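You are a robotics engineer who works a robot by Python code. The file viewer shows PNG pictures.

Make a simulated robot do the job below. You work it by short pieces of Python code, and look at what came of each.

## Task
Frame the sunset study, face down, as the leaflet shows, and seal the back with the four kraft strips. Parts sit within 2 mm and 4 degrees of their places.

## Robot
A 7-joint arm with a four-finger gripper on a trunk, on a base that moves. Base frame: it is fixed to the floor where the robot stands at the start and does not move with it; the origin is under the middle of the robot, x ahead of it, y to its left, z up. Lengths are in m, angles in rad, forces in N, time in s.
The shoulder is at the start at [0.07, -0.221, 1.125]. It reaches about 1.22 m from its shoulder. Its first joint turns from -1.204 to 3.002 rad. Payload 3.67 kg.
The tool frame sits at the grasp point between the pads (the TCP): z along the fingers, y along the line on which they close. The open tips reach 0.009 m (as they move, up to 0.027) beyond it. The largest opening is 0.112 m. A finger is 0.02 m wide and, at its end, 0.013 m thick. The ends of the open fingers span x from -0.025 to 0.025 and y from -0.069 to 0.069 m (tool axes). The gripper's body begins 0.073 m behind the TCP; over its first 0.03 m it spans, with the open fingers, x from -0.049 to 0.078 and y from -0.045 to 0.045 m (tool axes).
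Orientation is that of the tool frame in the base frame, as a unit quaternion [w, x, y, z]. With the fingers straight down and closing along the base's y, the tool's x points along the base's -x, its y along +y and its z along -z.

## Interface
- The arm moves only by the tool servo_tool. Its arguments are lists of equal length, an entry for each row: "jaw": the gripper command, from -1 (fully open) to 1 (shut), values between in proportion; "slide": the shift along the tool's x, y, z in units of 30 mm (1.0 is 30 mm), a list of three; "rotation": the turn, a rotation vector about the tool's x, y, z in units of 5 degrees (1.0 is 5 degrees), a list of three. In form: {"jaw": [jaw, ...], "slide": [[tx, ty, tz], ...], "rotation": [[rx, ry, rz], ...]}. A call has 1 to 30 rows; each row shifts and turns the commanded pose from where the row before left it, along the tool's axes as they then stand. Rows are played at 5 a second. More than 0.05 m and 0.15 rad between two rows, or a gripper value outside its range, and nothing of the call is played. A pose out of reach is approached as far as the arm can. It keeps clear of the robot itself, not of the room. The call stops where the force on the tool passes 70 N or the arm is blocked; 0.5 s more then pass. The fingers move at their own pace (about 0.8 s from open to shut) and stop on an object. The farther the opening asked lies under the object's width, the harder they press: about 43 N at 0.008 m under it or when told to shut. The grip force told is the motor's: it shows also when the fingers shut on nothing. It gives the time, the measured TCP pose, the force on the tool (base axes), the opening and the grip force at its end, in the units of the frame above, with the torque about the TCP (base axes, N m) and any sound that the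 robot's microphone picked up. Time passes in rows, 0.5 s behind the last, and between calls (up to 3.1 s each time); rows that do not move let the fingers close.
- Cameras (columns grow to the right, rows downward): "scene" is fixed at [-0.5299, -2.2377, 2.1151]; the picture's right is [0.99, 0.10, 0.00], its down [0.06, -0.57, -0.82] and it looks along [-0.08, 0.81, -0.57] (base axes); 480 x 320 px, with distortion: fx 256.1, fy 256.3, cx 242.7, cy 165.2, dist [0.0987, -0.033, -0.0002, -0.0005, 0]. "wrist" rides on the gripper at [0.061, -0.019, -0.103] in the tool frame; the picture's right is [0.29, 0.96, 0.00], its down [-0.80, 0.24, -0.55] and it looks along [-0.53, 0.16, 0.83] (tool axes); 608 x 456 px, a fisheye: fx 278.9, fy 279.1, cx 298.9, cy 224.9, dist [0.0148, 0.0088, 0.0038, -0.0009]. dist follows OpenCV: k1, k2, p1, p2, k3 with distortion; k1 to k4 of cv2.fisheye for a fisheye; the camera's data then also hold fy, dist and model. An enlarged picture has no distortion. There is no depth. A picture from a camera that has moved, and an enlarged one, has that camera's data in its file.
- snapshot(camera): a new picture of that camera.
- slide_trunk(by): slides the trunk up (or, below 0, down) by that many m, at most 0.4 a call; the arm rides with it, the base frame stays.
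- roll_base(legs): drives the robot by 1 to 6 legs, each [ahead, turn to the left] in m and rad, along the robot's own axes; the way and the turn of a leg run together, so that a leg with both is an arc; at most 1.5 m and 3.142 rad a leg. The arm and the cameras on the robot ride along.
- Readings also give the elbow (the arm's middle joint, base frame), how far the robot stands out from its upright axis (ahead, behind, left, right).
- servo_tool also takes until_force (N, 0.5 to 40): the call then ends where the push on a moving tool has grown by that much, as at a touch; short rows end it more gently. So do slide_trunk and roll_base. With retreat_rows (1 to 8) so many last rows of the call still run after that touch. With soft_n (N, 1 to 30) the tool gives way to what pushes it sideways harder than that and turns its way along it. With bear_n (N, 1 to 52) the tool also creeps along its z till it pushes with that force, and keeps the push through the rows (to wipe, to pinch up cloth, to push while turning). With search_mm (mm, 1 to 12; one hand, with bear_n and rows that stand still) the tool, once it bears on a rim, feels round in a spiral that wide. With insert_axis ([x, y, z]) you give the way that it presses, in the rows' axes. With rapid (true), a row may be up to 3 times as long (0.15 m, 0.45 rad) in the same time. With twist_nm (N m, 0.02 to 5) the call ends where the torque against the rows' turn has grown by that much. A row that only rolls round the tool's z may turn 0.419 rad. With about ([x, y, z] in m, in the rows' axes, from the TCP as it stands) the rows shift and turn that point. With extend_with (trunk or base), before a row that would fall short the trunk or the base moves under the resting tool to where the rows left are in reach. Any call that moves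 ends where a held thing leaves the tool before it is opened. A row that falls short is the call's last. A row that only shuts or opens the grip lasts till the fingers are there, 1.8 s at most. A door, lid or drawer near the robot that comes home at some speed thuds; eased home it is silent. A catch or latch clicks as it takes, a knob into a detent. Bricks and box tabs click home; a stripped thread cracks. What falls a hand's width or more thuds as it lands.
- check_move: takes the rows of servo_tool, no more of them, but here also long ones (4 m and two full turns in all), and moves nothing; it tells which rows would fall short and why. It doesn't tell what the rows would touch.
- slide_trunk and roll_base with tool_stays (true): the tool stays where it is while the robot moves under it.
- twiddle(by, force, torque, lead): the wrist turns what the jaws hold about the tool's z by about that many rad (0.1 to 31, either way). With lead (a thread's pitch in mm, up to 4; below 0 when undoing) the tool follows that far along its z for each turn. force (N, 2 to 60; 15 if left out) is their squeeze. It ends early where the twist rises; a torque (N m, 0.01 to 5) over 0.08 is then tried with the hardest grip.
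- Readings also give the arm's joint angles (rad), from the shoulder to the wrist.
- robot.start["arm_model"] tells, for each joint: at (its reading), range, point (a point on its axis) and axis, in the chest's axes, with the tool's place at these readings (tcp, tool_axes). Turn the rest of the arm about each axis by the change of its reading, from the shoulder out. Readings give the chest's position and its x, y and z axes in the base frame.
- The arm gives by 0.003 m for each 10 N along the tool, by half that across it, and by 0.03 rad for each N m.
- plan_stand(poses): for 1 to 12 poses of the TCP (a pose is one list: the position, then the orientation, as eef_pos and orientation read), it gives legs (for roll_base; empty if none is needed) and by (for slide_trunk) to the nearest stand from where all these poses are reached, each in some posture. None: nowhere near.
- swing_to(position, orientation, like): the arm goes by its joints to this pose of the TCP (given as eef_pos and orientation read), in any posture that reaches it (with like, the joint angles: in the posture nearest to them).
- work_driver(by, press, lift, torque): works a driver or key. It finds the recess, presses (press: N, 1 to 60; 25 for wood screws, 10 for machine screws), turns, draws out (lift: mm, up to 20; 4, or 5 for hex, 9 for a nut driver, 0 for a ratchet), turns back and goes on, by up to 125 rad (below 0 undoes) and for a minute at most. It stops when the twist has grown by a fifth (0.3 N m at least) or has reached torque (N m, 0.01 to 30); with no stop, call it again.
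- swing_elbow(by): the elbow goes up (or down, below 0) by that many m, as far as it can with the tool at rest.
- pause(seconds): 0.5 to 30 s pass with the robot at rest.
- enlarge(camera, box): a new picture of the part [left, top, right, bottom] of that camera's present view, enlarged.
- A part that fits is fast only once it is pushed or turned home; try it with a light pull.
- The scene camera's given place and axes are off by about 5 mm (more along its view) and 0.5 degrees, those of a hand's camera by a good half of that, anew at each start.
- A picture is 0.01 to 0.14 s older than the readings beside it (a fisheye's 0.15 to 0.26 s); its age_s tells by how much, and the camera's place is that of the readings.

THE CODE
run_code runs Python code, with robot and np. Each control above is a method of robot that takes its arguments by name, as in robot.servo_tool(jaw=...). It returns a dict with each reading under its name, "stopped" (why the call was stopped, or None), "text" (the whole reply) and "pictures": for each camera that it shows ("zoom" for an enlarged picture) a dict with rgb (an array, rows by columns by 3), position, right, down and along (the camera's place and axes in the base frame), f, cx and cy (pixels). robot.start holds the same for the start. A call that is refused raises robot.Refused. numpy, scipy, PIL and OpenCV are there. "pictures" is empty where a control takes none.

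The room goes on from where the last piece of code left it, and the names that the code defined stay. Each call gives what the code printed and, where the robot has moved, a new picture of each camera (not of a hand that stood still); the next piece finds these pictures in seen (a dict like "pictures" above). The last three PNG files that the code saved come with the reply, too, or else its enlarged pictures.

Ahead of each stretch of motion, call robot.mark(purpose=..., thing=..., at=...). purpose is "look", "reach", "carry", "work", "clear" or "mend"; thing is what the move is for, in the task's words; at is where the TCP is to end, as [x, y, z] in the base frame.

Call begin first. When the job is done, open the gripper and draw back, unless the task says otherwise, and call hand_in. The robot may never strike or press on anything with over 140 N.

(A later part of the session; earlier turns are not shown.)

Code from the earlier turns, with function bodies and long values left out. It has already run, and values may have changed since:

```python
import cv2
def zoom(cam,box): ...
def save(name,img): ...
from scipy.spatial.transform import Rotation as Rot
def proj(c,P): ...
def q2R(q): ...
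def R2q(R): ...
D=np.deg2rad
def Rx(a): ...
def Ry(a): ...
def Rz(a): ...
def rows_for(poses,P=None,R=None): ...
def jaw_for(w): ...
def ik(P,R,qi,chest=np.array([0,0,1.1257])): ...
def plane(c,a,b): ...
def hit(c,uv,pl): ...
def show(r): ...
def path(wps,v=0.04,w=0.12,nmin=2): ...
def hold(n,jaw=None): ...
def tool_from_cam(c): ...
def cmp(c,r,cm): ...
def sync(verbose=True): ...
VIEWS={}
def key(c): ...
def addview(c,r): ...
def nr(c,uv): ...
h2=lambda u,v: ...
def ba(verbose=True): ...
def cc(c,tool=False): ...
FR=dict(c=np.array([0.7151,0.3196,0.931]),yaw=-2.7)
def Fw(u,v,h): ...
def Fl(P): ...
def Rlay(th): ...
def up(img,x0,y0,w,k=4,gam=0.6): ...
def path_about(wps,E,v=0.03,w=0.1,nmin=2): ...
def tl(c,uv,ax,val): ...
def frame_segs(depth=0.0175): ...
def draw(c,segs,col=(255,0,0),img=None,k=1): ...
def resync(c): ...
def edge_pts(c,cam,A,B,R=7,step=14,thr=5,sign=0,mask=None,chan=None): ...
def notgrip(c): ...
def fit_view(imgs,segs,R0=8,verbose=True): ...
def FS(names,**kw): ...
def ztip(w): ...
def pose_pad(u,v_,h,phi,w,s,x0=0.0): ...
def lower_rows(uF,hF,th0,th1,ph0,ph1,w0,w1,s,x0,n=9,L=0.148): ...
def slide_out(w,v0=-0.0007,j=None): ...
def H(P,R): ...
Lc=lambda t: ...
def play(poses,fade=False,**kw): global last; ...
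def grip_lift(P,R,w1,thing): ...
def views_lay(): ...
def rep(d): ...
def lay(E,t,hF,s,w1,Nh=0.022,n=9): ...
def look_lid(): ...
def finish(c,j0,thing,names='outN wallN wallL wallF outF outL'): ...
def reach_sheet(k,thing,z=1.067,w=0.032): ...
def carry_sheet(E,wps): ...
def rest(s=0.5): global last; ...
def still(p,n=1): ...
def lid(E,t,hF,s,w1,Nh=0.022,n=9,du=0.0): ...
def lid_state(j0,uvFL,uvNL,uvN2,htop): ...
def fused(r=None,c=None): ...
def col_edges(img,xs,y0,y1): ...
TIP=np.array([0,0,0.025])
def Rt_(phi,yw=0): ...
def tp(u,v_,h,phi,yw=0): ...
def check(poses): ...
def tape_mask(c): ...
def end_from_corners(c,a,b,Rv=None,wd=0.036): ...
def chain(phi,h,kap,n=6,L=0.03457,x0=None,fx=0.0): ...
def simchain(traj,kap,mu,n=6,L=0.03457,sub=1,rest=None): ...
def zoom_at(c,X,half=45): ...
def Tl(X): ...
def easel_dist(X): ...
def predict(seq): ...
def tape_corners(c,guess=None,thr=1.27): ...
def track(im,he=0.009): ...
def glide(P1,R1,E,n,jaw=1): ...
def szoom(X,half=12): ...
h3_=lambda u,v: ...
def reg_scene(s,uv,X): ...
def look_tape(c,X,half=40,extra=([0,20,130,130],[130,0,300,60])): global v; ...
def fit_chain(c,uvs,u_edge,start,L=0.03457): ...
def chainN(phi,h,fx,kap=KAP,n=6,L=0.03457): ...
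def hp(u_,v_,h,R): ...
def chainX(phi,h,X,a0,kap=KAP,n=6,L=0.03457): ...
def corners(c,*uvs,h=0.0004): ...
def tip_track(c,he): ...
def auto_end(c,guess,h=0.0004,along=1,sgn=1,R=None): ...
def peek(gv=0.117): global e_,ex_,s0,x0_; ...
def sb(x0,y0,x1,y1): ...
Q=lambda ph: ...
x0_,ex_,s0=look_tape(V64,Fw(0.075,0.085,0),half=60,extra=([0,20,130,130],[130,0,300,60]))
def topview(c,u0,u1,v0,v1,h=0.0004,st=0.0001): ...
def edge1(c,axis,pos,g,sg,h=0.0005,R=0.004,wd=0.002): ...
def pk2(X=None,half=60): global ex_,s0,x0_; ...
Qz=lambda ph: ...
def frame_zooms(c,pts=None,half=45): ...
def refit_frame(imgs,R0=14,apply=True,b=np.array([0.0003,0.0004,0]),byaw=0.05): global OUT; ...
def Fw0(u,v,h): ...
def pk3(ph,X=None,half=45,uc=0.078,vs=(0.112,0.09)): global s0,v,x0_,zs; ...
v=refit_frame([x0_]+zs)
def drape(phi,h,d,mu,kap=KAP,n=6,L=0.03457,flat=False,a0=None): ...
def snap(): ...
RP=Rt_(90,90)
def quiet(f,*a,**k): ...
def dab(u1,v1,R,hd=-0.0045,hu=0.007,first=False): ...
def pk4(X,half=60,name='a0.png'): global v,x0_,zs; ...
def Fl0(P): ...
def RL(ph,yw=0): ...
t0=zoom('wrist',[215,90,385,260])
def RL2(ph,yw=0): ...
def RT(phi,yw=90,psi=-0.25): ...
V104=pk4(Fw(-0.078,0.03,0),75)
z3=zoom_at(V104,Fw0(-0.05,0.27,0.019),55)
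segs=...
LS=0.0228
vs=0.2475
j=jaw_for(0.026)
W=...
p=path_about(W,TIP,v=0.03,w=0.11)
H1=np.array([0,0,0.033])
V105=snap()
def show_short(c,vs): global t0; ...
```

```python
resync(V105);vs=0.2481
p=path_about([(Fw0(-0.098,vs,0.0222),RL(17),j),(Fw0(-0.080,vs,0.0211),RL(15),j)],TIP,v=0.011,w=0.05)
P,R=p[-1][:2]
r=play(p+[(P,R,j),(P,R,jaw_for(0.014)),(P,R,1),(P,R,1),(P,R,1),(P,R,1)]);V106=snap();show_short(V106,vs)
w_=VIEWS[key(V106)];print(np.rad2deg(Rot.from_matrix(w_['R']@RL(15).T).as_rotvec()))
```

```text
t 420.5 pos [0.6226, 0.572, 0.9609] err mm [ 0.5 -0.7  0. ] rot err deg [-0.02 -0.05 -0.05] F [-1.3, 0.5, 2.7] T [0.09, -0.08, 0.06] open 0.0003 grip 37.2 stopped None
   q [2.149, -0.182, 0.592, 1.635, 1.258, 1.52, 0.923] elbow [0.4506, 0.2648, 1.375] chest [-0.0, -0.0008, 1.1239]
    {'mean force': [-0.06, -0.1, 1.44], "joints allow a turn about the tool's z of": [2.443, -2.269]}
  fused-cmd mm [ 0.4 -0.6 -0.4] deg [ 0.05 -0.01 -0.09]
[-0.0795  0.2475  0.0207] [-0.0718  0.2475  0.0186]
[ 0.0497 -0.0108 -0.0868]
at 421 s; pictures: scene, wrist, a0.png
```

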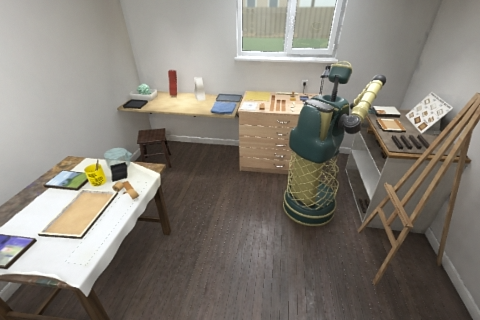

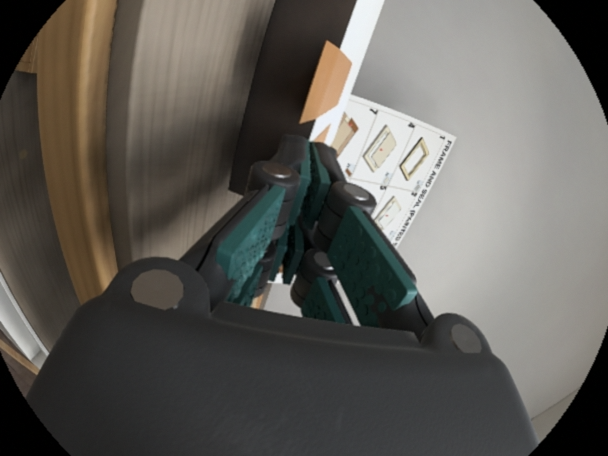

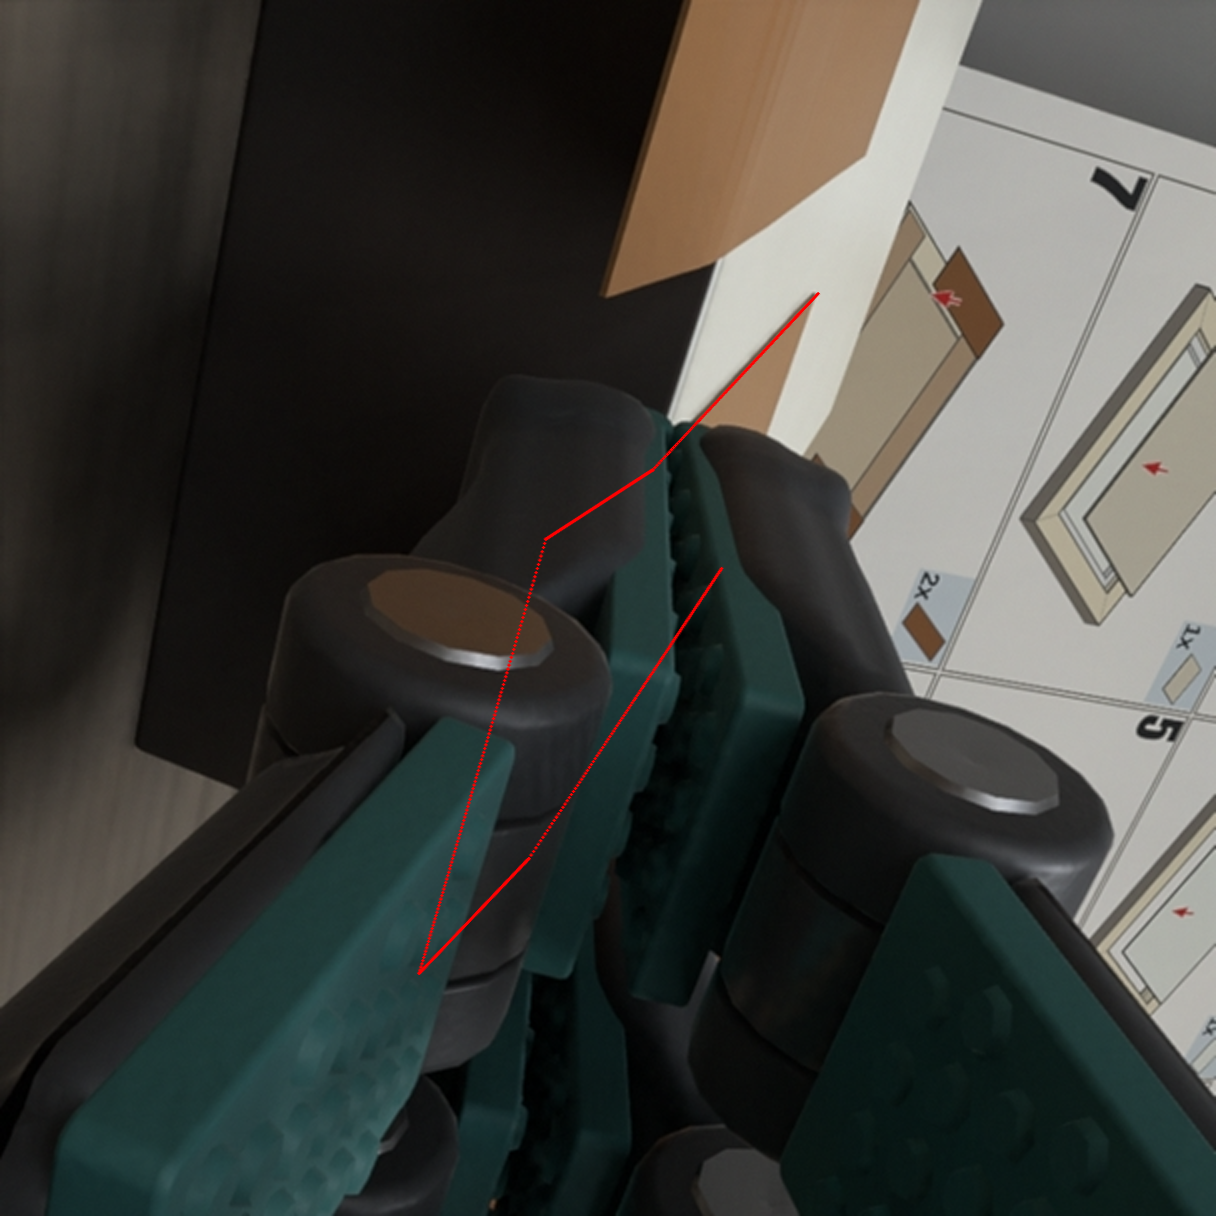

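```python
vt=-0.103
robot.mark(purpose='carry',thing='short kraft strip',at=[float(x) for x in hp(-0.03,vt,0.02,Rt_(48))[0]])
def peel_short(vs):
    W=[(Fw0(-0.0492-LS*np.cos(D(a)),vs,0.019+LS*np.sin(D(a))),RL(ph),1) for a,ph in [(19,20),(38,26),(55,31)]]+[(Fw0(-0.044,vs,0.059),RL(36),1),(Fw0(-0.017,vs,0.086),RL(40),1),(Fw0(-0.008,vs,0.108),RL(40),1),(Fw0(-0.004,vs-0.002,0.122),RL(40),1)]
    p=path_about(W,H1,v=0.0055,w=0.06);print(len(p));return play(p)
r=peel_short(vs);V107=snap()
s_=zoom('scene',[372,92,417,122]);save('a1.png',cv2.resize(s_['rgb'],None,fx=2,fy=2,interpolation=cv2.INTER_CUBIC))
```

```text
26
t 426.0 pos [0.6976, 0.5674, 1.0751] err mm [ 0.8  0.3 -1.4] rot err deg [-0.19 -0.19  0.04] F [0.3, 0.9, -0.7] T [0.04, -0.03, -0.01] open 0.0003 grip 37.7 stopped None
   q [2.248, 0.105, 0.768, 1.532, 1.499, 1.335, 0.471] elbow [0.5307, 0.1445, 1.4301] chest [0.0003, -0.0007, 1.1239]
    {"joints allow a turn about the tool's z of": [2.443, -3.316]}
  fused-cmd mm [ 0.6  0.4 -0.8] deg [-0.15 -0.13 -0.03]
at 426 s; pictures: scene, wrist, a1.png
```

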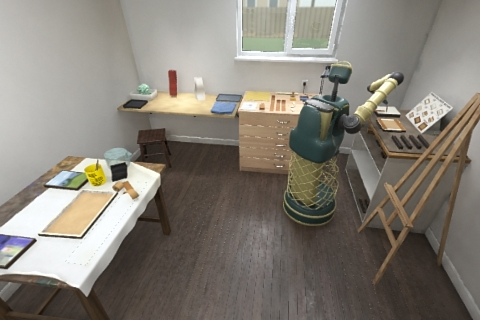

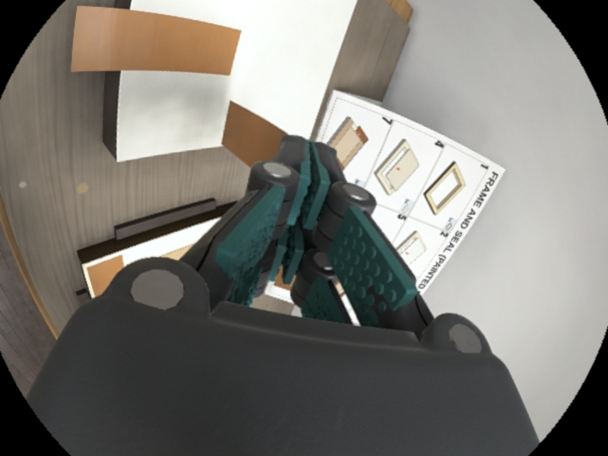

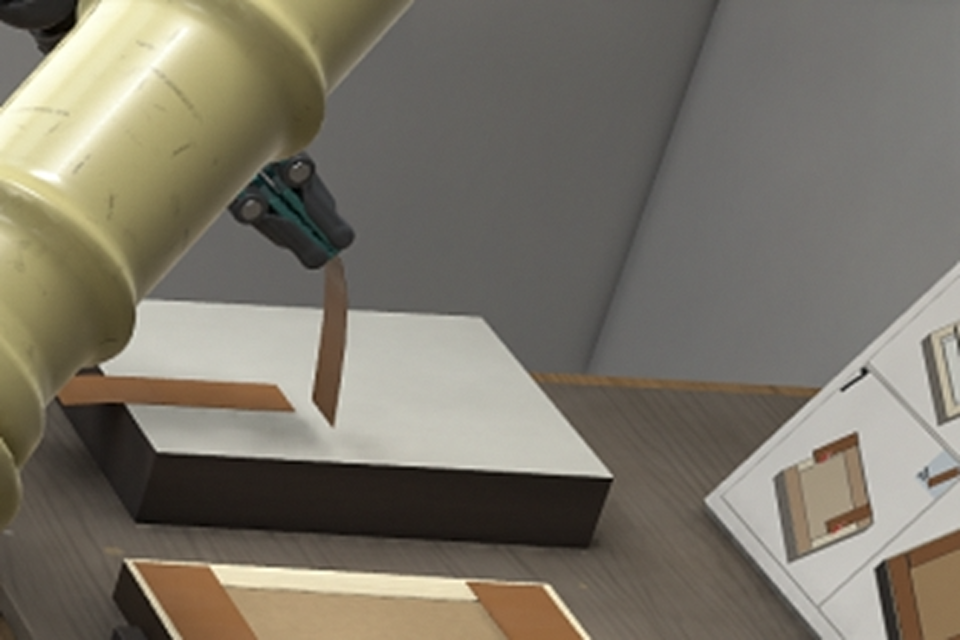

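```python
H1=np.array([0.0005,0,0.0335])
def RS(ph,psi=-0.09): return Rt_(ph)@Ry(psi)
p=path_about([(Fw(0.03,0.08,0.122),RS(40),1),(Fw(0.06,vt,0.098),RS(40),1)],H1,v=0.025,w=0.08)
r=play(still(p,3),fade=True)
def frame_zooms(c,pts=None,half=45):
    out=[];cam=cc(c);done=[]
    for u_,v_ in (pts or [(0.1,-0.125),(0.1,0.125),(-0.1,0.125),(-0.1,-0.125),(0.1,-0.04),(0.1,0.04),(0.03,0.125),(-0.03,0.125),(0.0,-0.125),(-0.1,0.04),(-0.1,-0.04)]):
        X=Fw(u_,v_,0)
        if (X-cam['position'])@cam['along']<0.03: continue
        a,b=proj(cam,X)[0]
        if 20<a<590 and -10<b<270 and all(np.hypot(a-a_,b-b_)>50 for a_,b_ in done): out.append(zoom_at(c,X,half));done.append((a,b))
    return out
V108=pk4(Fw(0.06,vt,0.01),55);print(Tl(H1),np.rad2deg(Rot.from_matrix(v['Re']@RS(40).T).as_rotvec()))
s0=szoom(Fw(0.04,vt,0.04),14);save('a1.png',cv2.resize(s0['rgb'],None,fx=2,fy=2,interpolation=cv2.INTER_CUBIC))
```

```text
t 429.9 pos [0.7444, 0.214, 1.0532] err mm [ 3.  -0.9  0.4] rot err deg [ 0.19  0.13 -0.35] F [-0.2, 0.4, 0.8] T [-0.01, 0.0, -0.01] open 0.0003 grip 37.0 stopped None
   q [2.595, 0.642, 0.463, 2.222, 1.189, 1.279, 0.609] elbow [0.5861, -0.1722, 1.4708] chest [0.0007, -0.0005, 1.1239]
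    {'mean force': [-0.38, -0.17, -0.18], "joints allow a turn about the tool's z of": [2.618, -3.84]}
  fused-cmd mm [ 2.6 -0.2  0.5] deg [ 0.21  0.11 -0.34]
  d mm [-1.13  0.03 -0.01] deg [-0.03 -0.01 -0.01] {'outF': (68, -0.0), 'outR': (43, 0.01)}
[ 0.0615 -0.1031  0.0984] [ 0.1865  0.103  -0.3546]
at 430 s; pictures: scene, wrist, a0.png, a1.png
```

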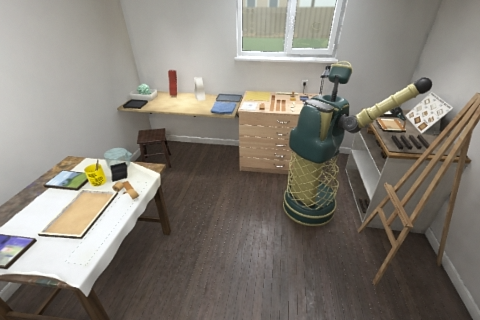

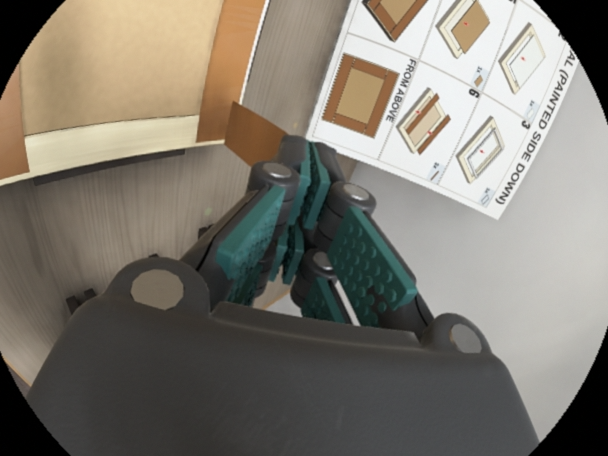

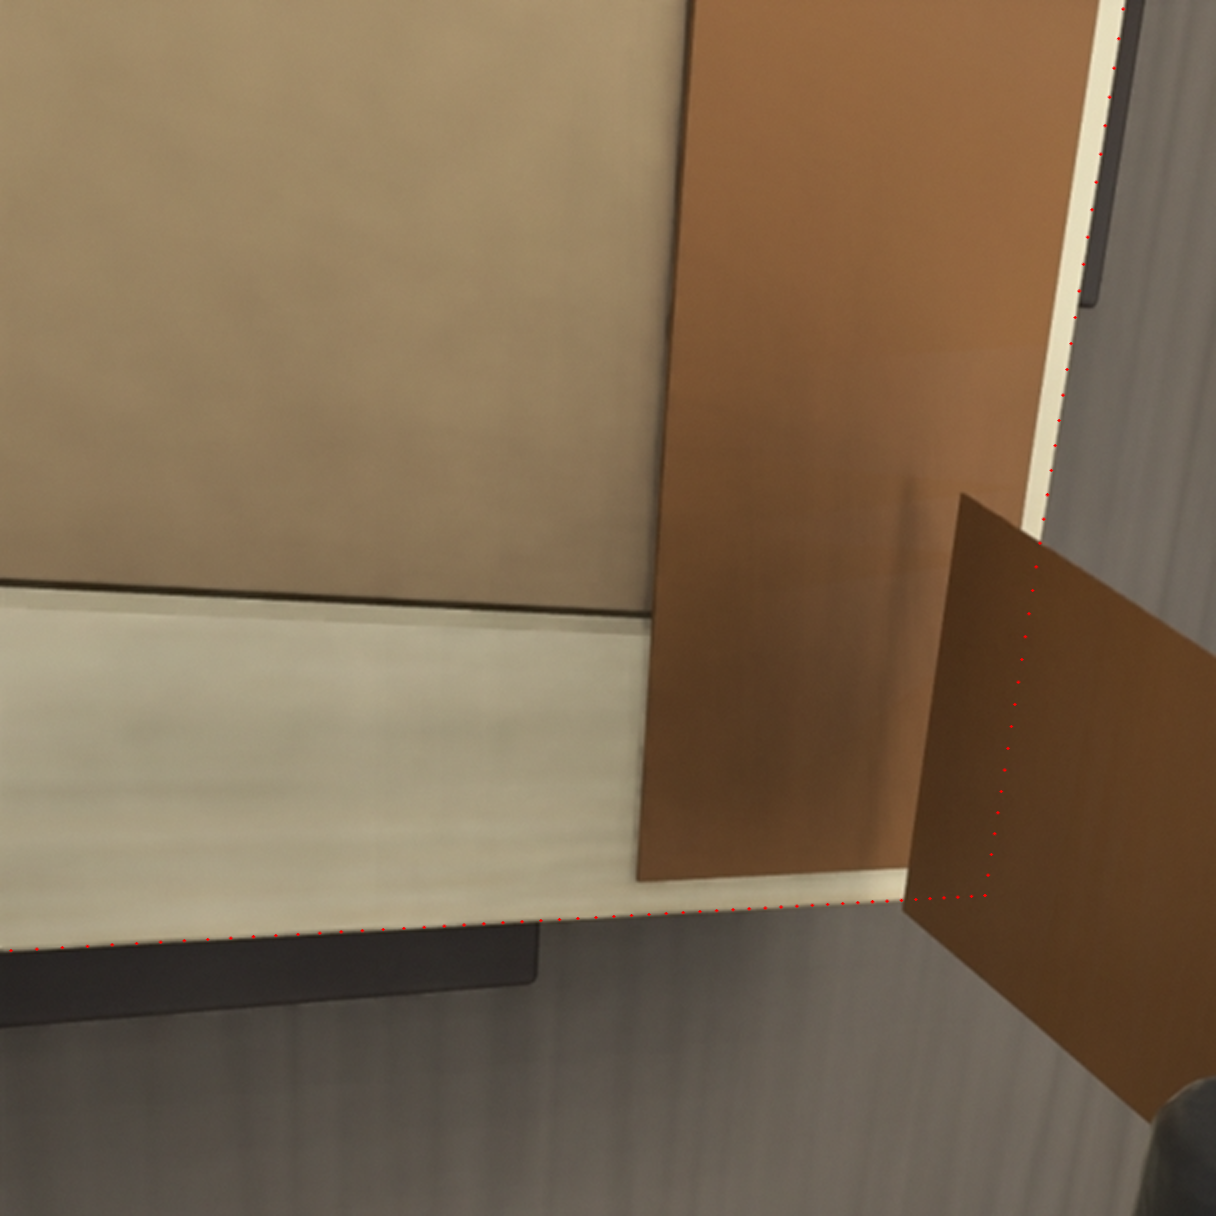

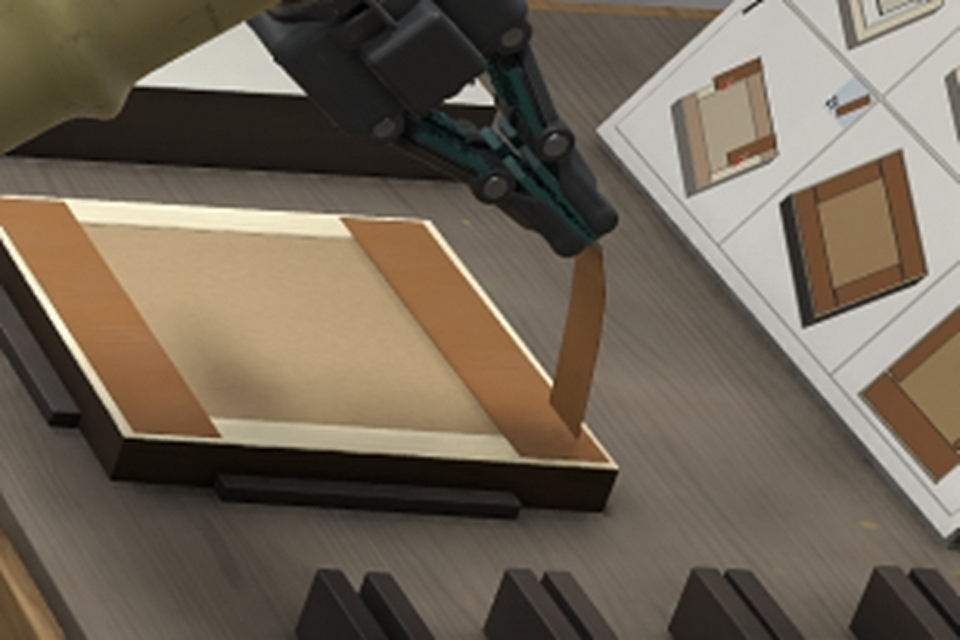

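```python
for uv,vv in (((962,493),vt+0.018),((903,909),vt-0.018)):
    print(Fl(hit(cc(x0_),h2(*uv),(Fw(0,vv,0),Rz(FR['yaw'])[:,1]))))
zl=zoom('wrist',[312,46,412,146]);save('a0.png',cv2.resize(zl['rgb'],None,fx=2,fy=2,interpolation=cv2.INTER_CUBIC))
for ph in (40,):
    for h in (0.085,0.08,0.075,0.07,0.065,0.06,0.055,0.05,0.045,0.04,0.035):
        print('  ',h,[(m,round(float(drape(ph,h,0,m,5.2,4,LS,True)[0])*1e3,1),round(float(drape(ph,h,0,m,5.2,4,LS,True)[1]))) for m in (-0.33,0,0.33)])
    for h in (0.035,0.03,0.025,0.02,0.015,0.01):
        a,x,z=chain(ph,h,5.2,4,LS);print(h,np.rad2deg(a).round(1),round(x[-1]*1e3,1))
```

```text
[ 0.0812 -0.085   0.011 ]
[ 0.0816 -0.121   0.0103]
   0.085 [(-0.33, 36.3, 69), (0, 32.4, 71), (0.33, 32.5, 71)]
   0.08 [(-0.33, 43.6, 59), (0, 43.6, 59), (0.33, 43.7, 60)]
   0.075 [(-0.33, 51.4, 49), (0, 51.6, 50), (0.33, 51.7, 51)]
   0.07 [(-0.33, 57.5, 40), (0, 57.9, 42), (0.33, 58.0, 43)]
   0.065 [(-0.33, 62.5, 33), (0, 63.0, 35), (0.33, 63.1, 36)]
   0.06 [(-0.33, 66.7, 27), (0, 67.3, 29), (0.33, 67.5, 30)]
   0.055 [(-0.33, 70.2, 20), (0, 70.9, 23), (0.33, 71.2, 24)]
   0.05 [(-0.33, 73.1, 15), (0, 73.9, 17), (0.33, 74.3, 19)]
   0.045 [(-0.33, 75.6, 9), (0, 76.5, 12), (0.33, 77.0, 13)]
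   0.04 [(-0.33, 77.7, 4), (0, 78.7, 7), (0.33, 79.2, 8)]
   0.035 [(-0.33, 79.3, -1), (0, 80.4, 2), (0.33, 81.1, 4)]
0.035 [43.4 32.9 15.9  1.8] 80.4
0.03 [40.3 28.2 11.3  0. ] 82.6
0.025 [36.5 22.6  6.8  0. ] 84.8
0.02 [32.7 17.1  2.5 -0. ] 86.6
0.015 [27.8 11.   0.   0. ] 88.1
0.01 [21.3  4.3 -0.  -0. ] 89.6
at 430 s; pictures: a0.png
```

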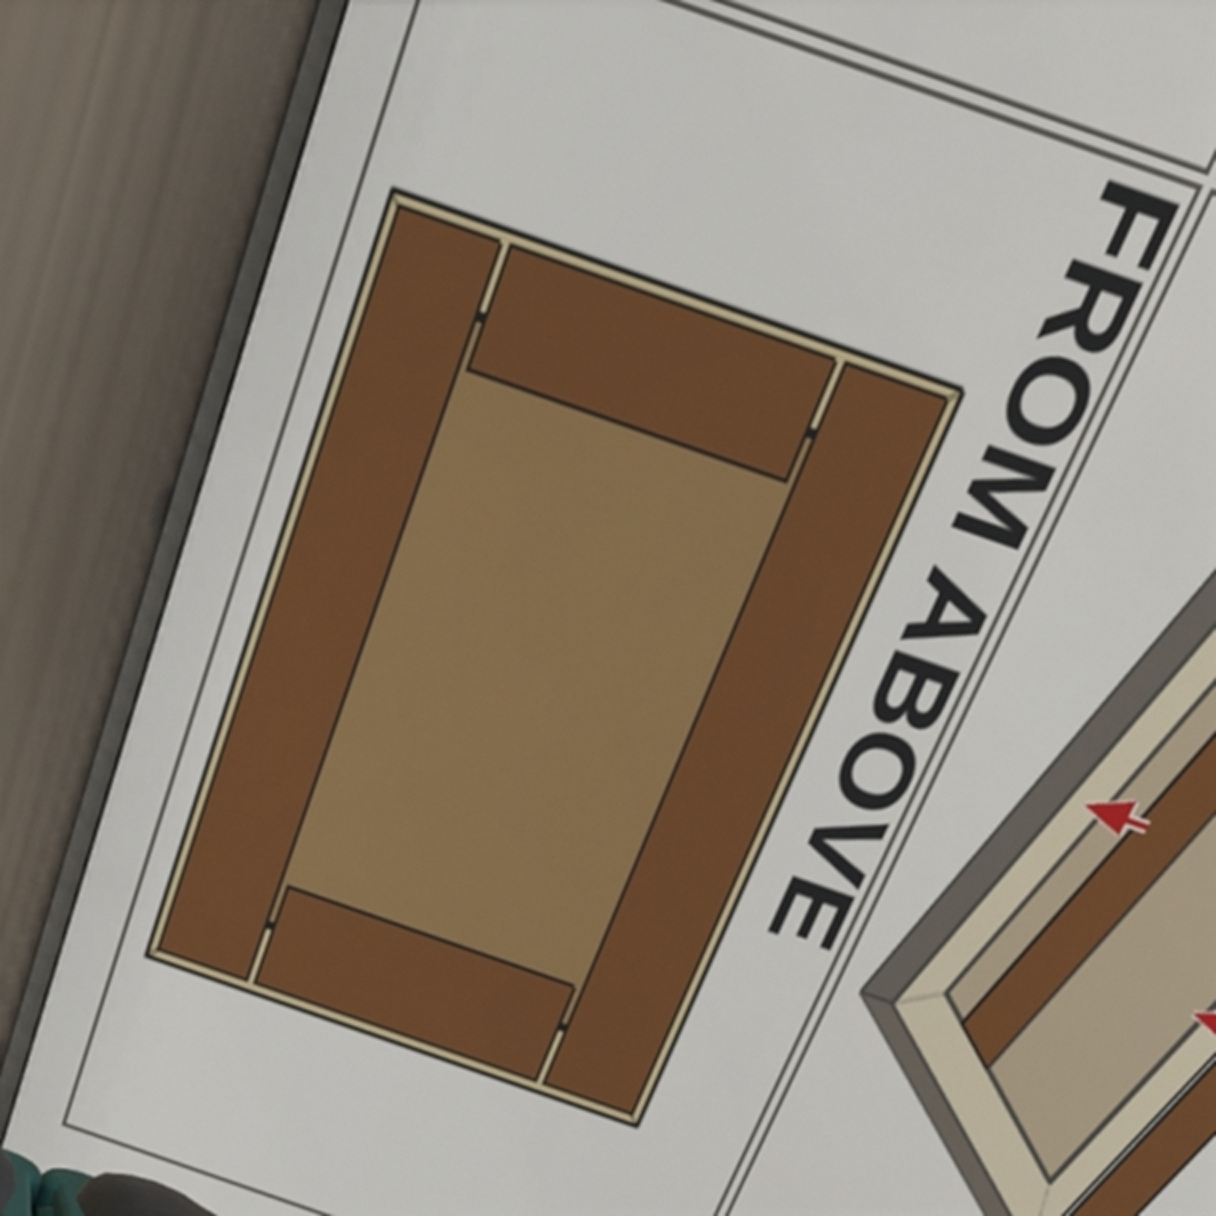

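```python
Hm=cv2.getPerspectiveTransform(np.float32([(393,191),(962,390),(637,1124),(148,955)]),np.float32([(-100,125),(100,125),(100,-125),(-100,-125)]))
print(cv2.perspectiveTransform(np.float32([[(401,207),(501,242),(511,246),(469,369),(786,481),(835,360),(846,363),(946,399),(289,886),(574,987),(257,983),(538,1081)]]),Hm).round(1).tolist())
resync(V108)
p=path_about([(Fw(0.045,vt,0.090),RS(40),1),(Fw(0.007,vt,0.0755),RS(40),1),(Fw(-0.006,vt,0.065),RS(40),1),(Fw(-0.013,vt,0.056),RS(40),1)],H1,v=0.006,w=0.03)
play(still(p,3))
def pk5(ph,vt,us=(0.05,0.04)):
    c=pk4(Fw(0.04,vt,0.0),55);print('  hinge',Tl(H1),'rot',np.rad2deg(Rot.from_matrix(v['Re']@RS(ph).T).as_rotvec()).round(2))
    print('  end',[(round(vv,3),edge1(x0_,0,vv,0.055,1,h=0.0004,R=0.006)) for vv in (vt-0.013,vt+np.sign(vt)*0.004,vt+0.013)])
    print('  sides',[(u_,edge1(x0_,1,u_,vt-0.018,-1,h=0.0005,R=0.003,wd=0.001),edge1(x0_,1,u_,vt+0.018,1,h=0.0,R=0.003,wd=0.001)) for u_ in us])
    s0=szoom(Fw(0.01,vt,0.03),14);save('a1.png',cv2.resize(s0['rgb'],None,fx=2,fy=2,interpolation=cv2.INTER_CUBIC));return c
V109=pk5(40,vt,(0.054,0.04))
```

```text
[[[-95.9000015258789, 121.69999694824219], [-60.70000076293945, 121.69999694824219], [-57.099998474121094, 121.5], [-56.900001525878906, 85.80000305175781], [57.5, 85.4000015258789], [57.099998474121094, 121.30000305175781], [60.900001525878906, 121.5999984741211], [96.30000305175781, 121.30000305175781], [-57.29999923706055, -85.5], [57.0, -86.19999694824219], [-56.70000076293945, -121.69999694824219], [58.099998474121094, -122.0]]]
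t 434.0 pos [0.6678, 0.2195, 1.0106] err mm [-0.7  0.8 -0.2] rot err deg [-0.27 -0.04  0.25] F [-0.2, -0.1, -1.0] T [-0.05, 0.03, -0.02] open 0.0003 grip 37.8 stopped None
   q [2.531, 0.56, 0.511, 2.347, 1.176, 1.339, 0.808] elbow [0.5859, -0.1227, 1.4739] chest [0.0005, -0.0003, 1.1239]
    {'mean force': [-0.04, -0.06, 0.13], "joints allow a turn about the tool's z of": [2.443, -4.189]}
  fused-cmd mm [-0.4  0.2 -0.1] deg [-0.23  0.04  0.18]
  d mm [-0.85 -1.05 -0.42] deg [-0.08  0.01 -0.03] {'outN': (64, -0.01), 'outF': (129, 0.01), 'outR': (56, 0.09)}
  hinge [-0.0142 -0.1039  0.0555] rot [-0.31  0.05  0.15]
  end [(-0.116, 55.2), (np.float64(-0.107), 59.67), (-0.09, 54.49)]
  sides [(0.054, -120.9, -85.78), (0.04, -120.95, -85.73)]
at 434 s; pictures: scene, wrist, a0.png, a1.png
```

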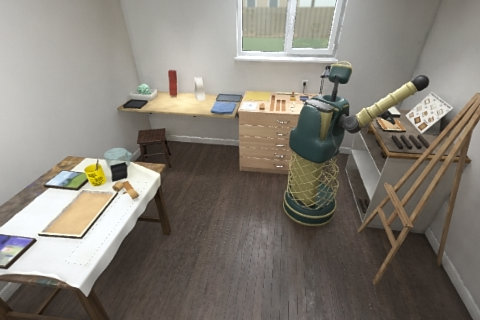

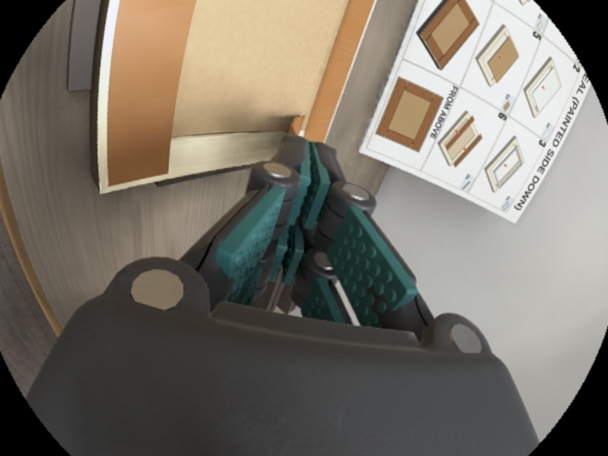

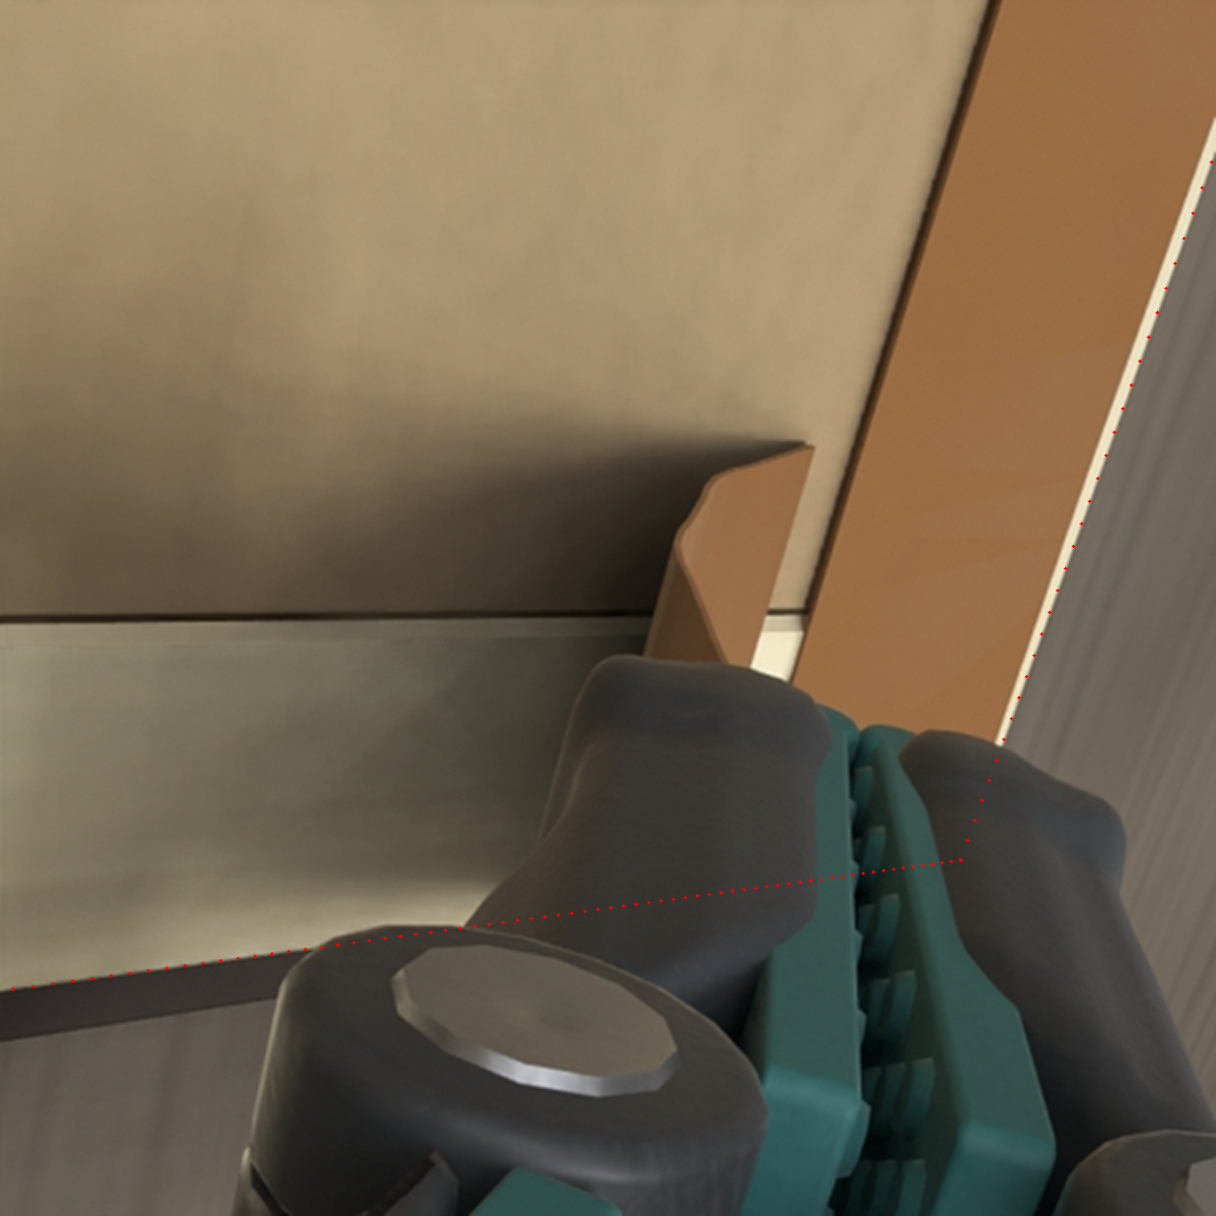

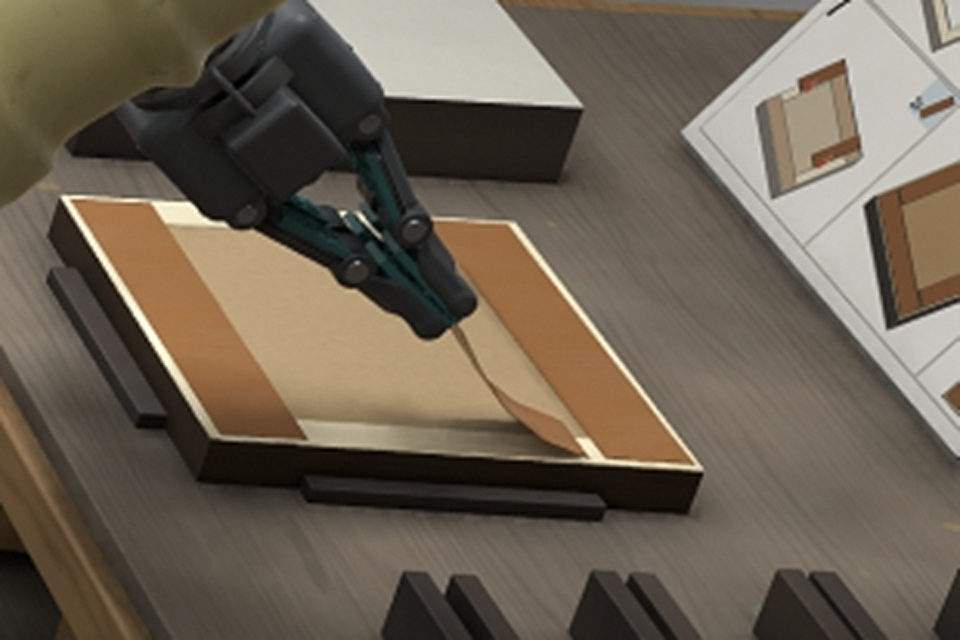

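```python
corners(x0_,(814,447),(752,662),h=0.0005);corners(x0_,(800,640),h=0)
resync(V109)
p=path_about([(Fw(-0.0173,vt-0.0001,0.045),RS(42),1)],H1,v=0.003,w=0.03)
play(still(p,3))
def pk5(ph,vt,us=(0.053,0.04),ve=None):
    c=pk4(Fw(0.04,vt,0.0),45);print('  hinge',Tl(H1),'rot',np.rad2deg(Rot.from_matrix(v['Re']@RS(ph).T).as_rotvec()).round(2))
    print('  end',[(round(vv,3),edge1(x0_,0,vv,0.056,1,h=0.0005,R=0.003,wd=0.001)) for vv in (ve or (vt-0.001,vt+0.008,vt+0.015))])
    print('  sides',[(u_,edge1(x0_,1,u_,vt-0.018,-1,h=0.0005,R=0.003,wd=0.001),edge1(x0_,1,u_,vt+0.018,1,h=0.0,R=0.003,wd=0.001)) for u_ in us])
    s0=szoom(Fw(0.01,vt,0.02),10);save('a1.png',cv2.resize(s0['rgb'],None,fx=2,fy=2,interpolation=cv2.INTER_CUBIC));return c
V110=pk5(42,vt)
```

```text
[[54.16, -85.86], [54.56, -103.41]] mid [ 54.36 -94.63]
[[61.04, -101.84]] mid [  61.04 -101.84]
t 435.9 pos [0.6653, 0.219, 1.0008] err mm [0.3 0.2 0.1] rot err deg [ 0.03 -0.45  0.23] F [0.7, -0.1, 1.3] T [-0.03, 0.01, -0.01] open 0.0003 grip 37.1 stopped None
   q [2.517, 0.567, 0.513, 2.346, 1.182, 1.323, 0.813] elbow [0.5914, -0.1184, 1.4677] chest [0.0005, -0.0003, 1.1239]
    {'mean force': [0.21, -0.09, 0.46], "joints allow a turn about the tool's z of": [2.443, -4.189]}
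  fused-cmd mm [0.3 0.2 0.1] deg [ 0.07 -0.43  0.12]
  d mm [-0.45 -0.08 -0.02] deg [-0.    0.02  0.  ] {'outN': (64, -0.02), 'outF': (121, -0.01), 'outR': (36, -0.0)}
  hinge [-0.0173 -0.1029  0.0452] rot [ 0.07 -0.4   0.13]
  end [(-0.104, 58.27), (-0.095, 57.33), (-0.088, 57.31)]
  sides [(0.053, -119.46, -84.3), (0.04, -120.05, -84.61)]
at 436 s; pictures: scene, wrist, a0.png, a1.png
```

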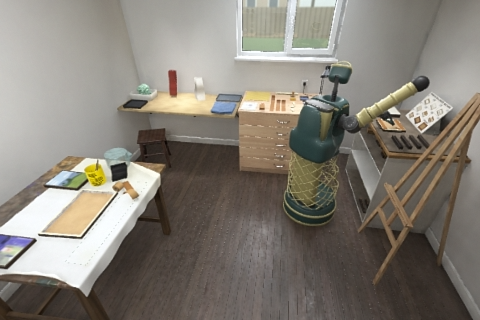

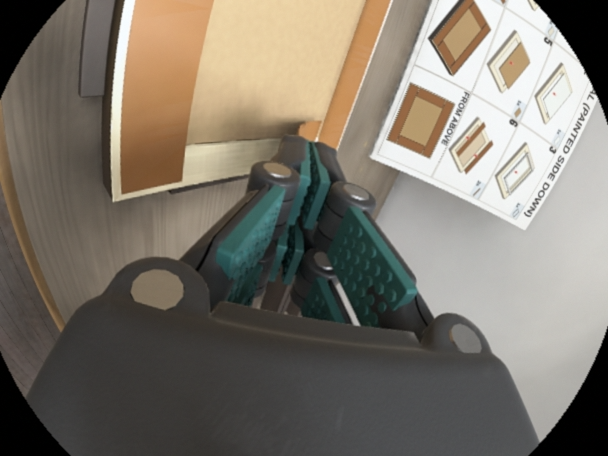

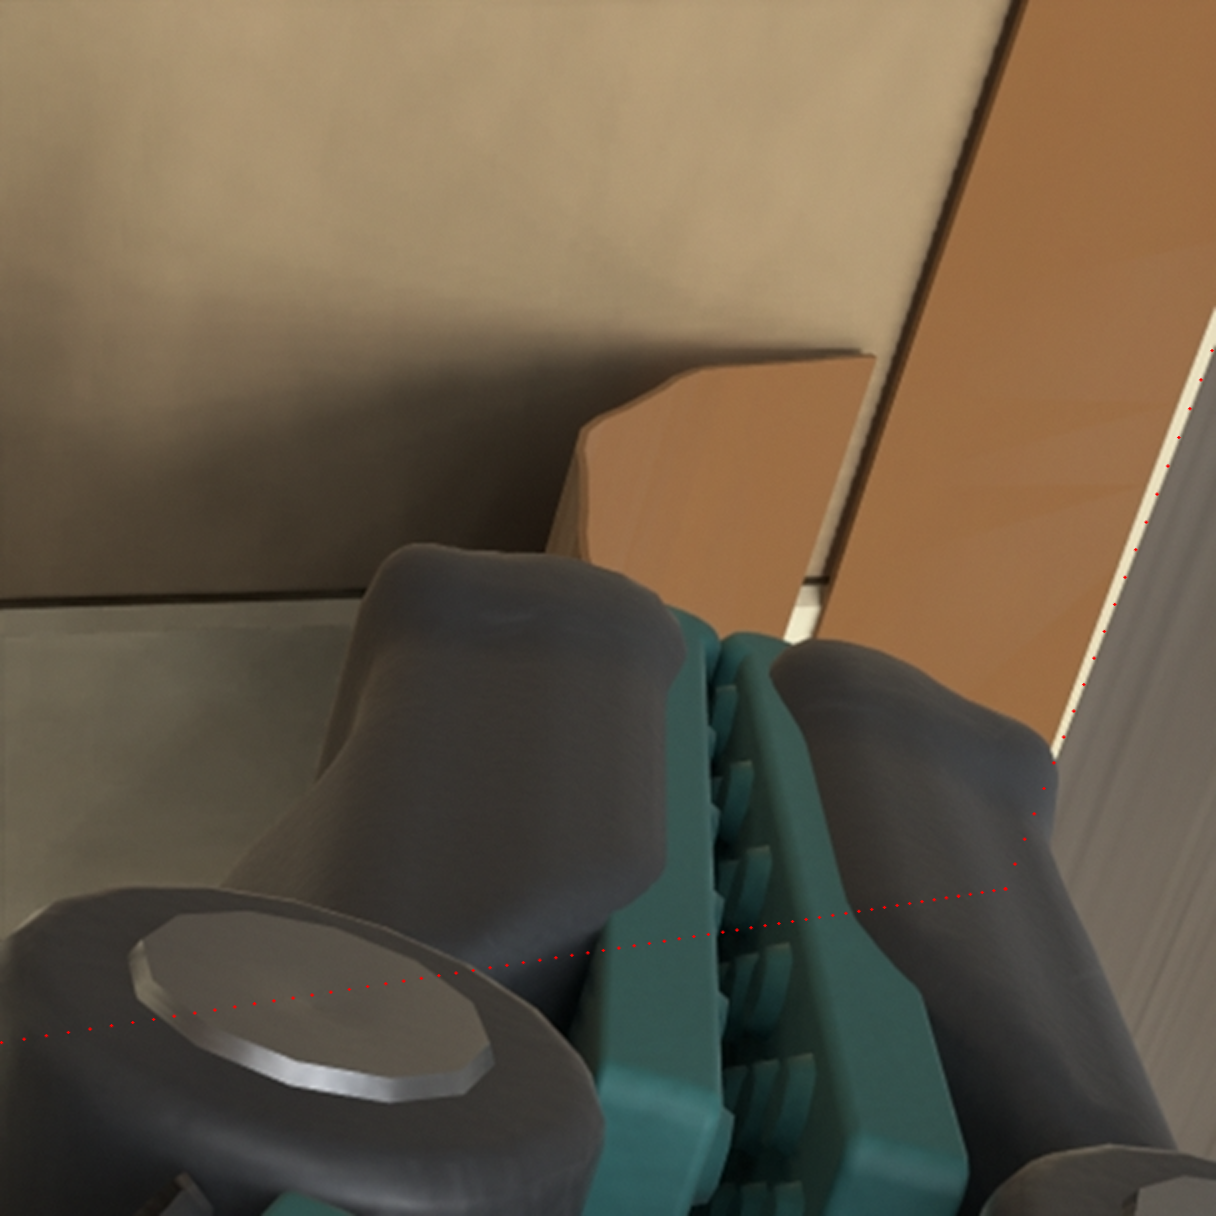

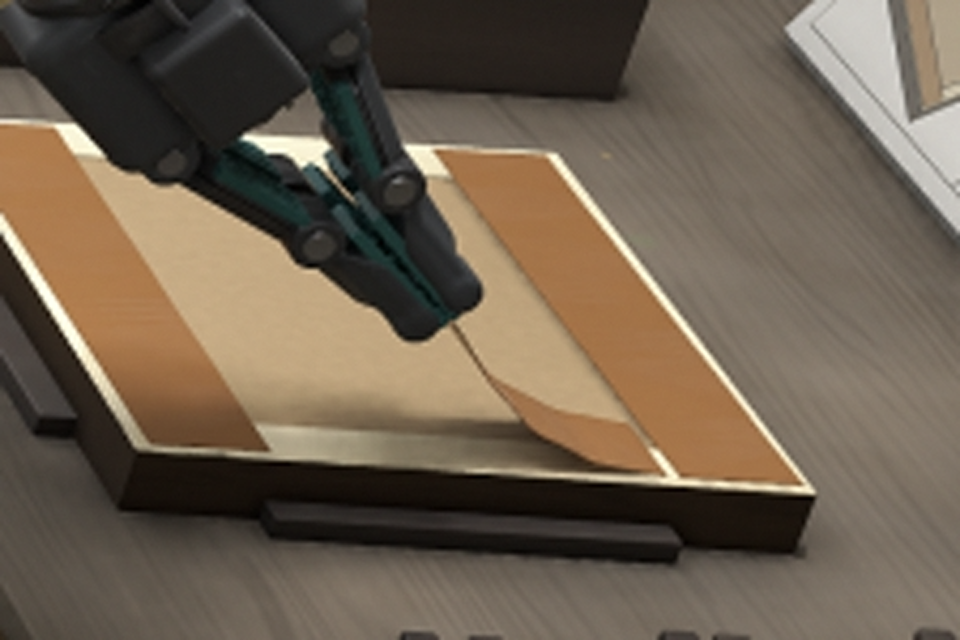

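```python
corners(x0_,(875,357),(785,636),h=0.0005)
p=path_about([(Fw(-0.0215,vt-0.0005,0.035),RS(44),1)],H1,v=0.003,w=0.03)
play(still(p,3))
V111=pk5(44,vt,(0.053,0.04,0.03))
```

```text
[[57.14, -84.56], [57.45, -102.81]] mid [ 57.29 -93.69]
t 437.8 pos [0.6624, 0.2172, 0.9922] err mm [ 0.8 -1.3  0.6] rot err deg [ 0.3  -0.32 -0.08] F [0.1, 0.1, -0.2] T [-0.03, -0.02, 0.05] open 0.0003 grip 37.0 stopped None
   q [2.506, 0.578, 0.517, 2.344, 1.197, 1.304, 0.81] elbow [0.5961, -0.1233, 1.461] chest [0.0005, -0.0004, 1.1239]
    {'mean force': [0.26, 0.0, -0.15], "joints allow a turn about the tool's z of": [2.443, -4.189]}
  fused-cmd mm [ 0.4 -0.6 -0. ] deg [ 0.31 -0.21 -0.12]
  d mm [-0.57 -0.27 -0.33] deg [-0.16 -0.02 -0.01] {'outN': (62, -0.01), 'outF': (133, -0.04), 'outR': (31, -0.01)}
  hinge [-0.0216 -0.1043  0.0348] rot [ 0.14 -0.23 -0.13]
  end [(-0.104, 57.64), (-0.095, 57.65), (-0.088, 57.69)]
  sides [(0.053, -119.88, -85.99), (0.04, -119.71, -86.07), (0.03, -121.7, -86.31)]
at 438 s; pictures: scene, wrist, a0.png, a1.png
```

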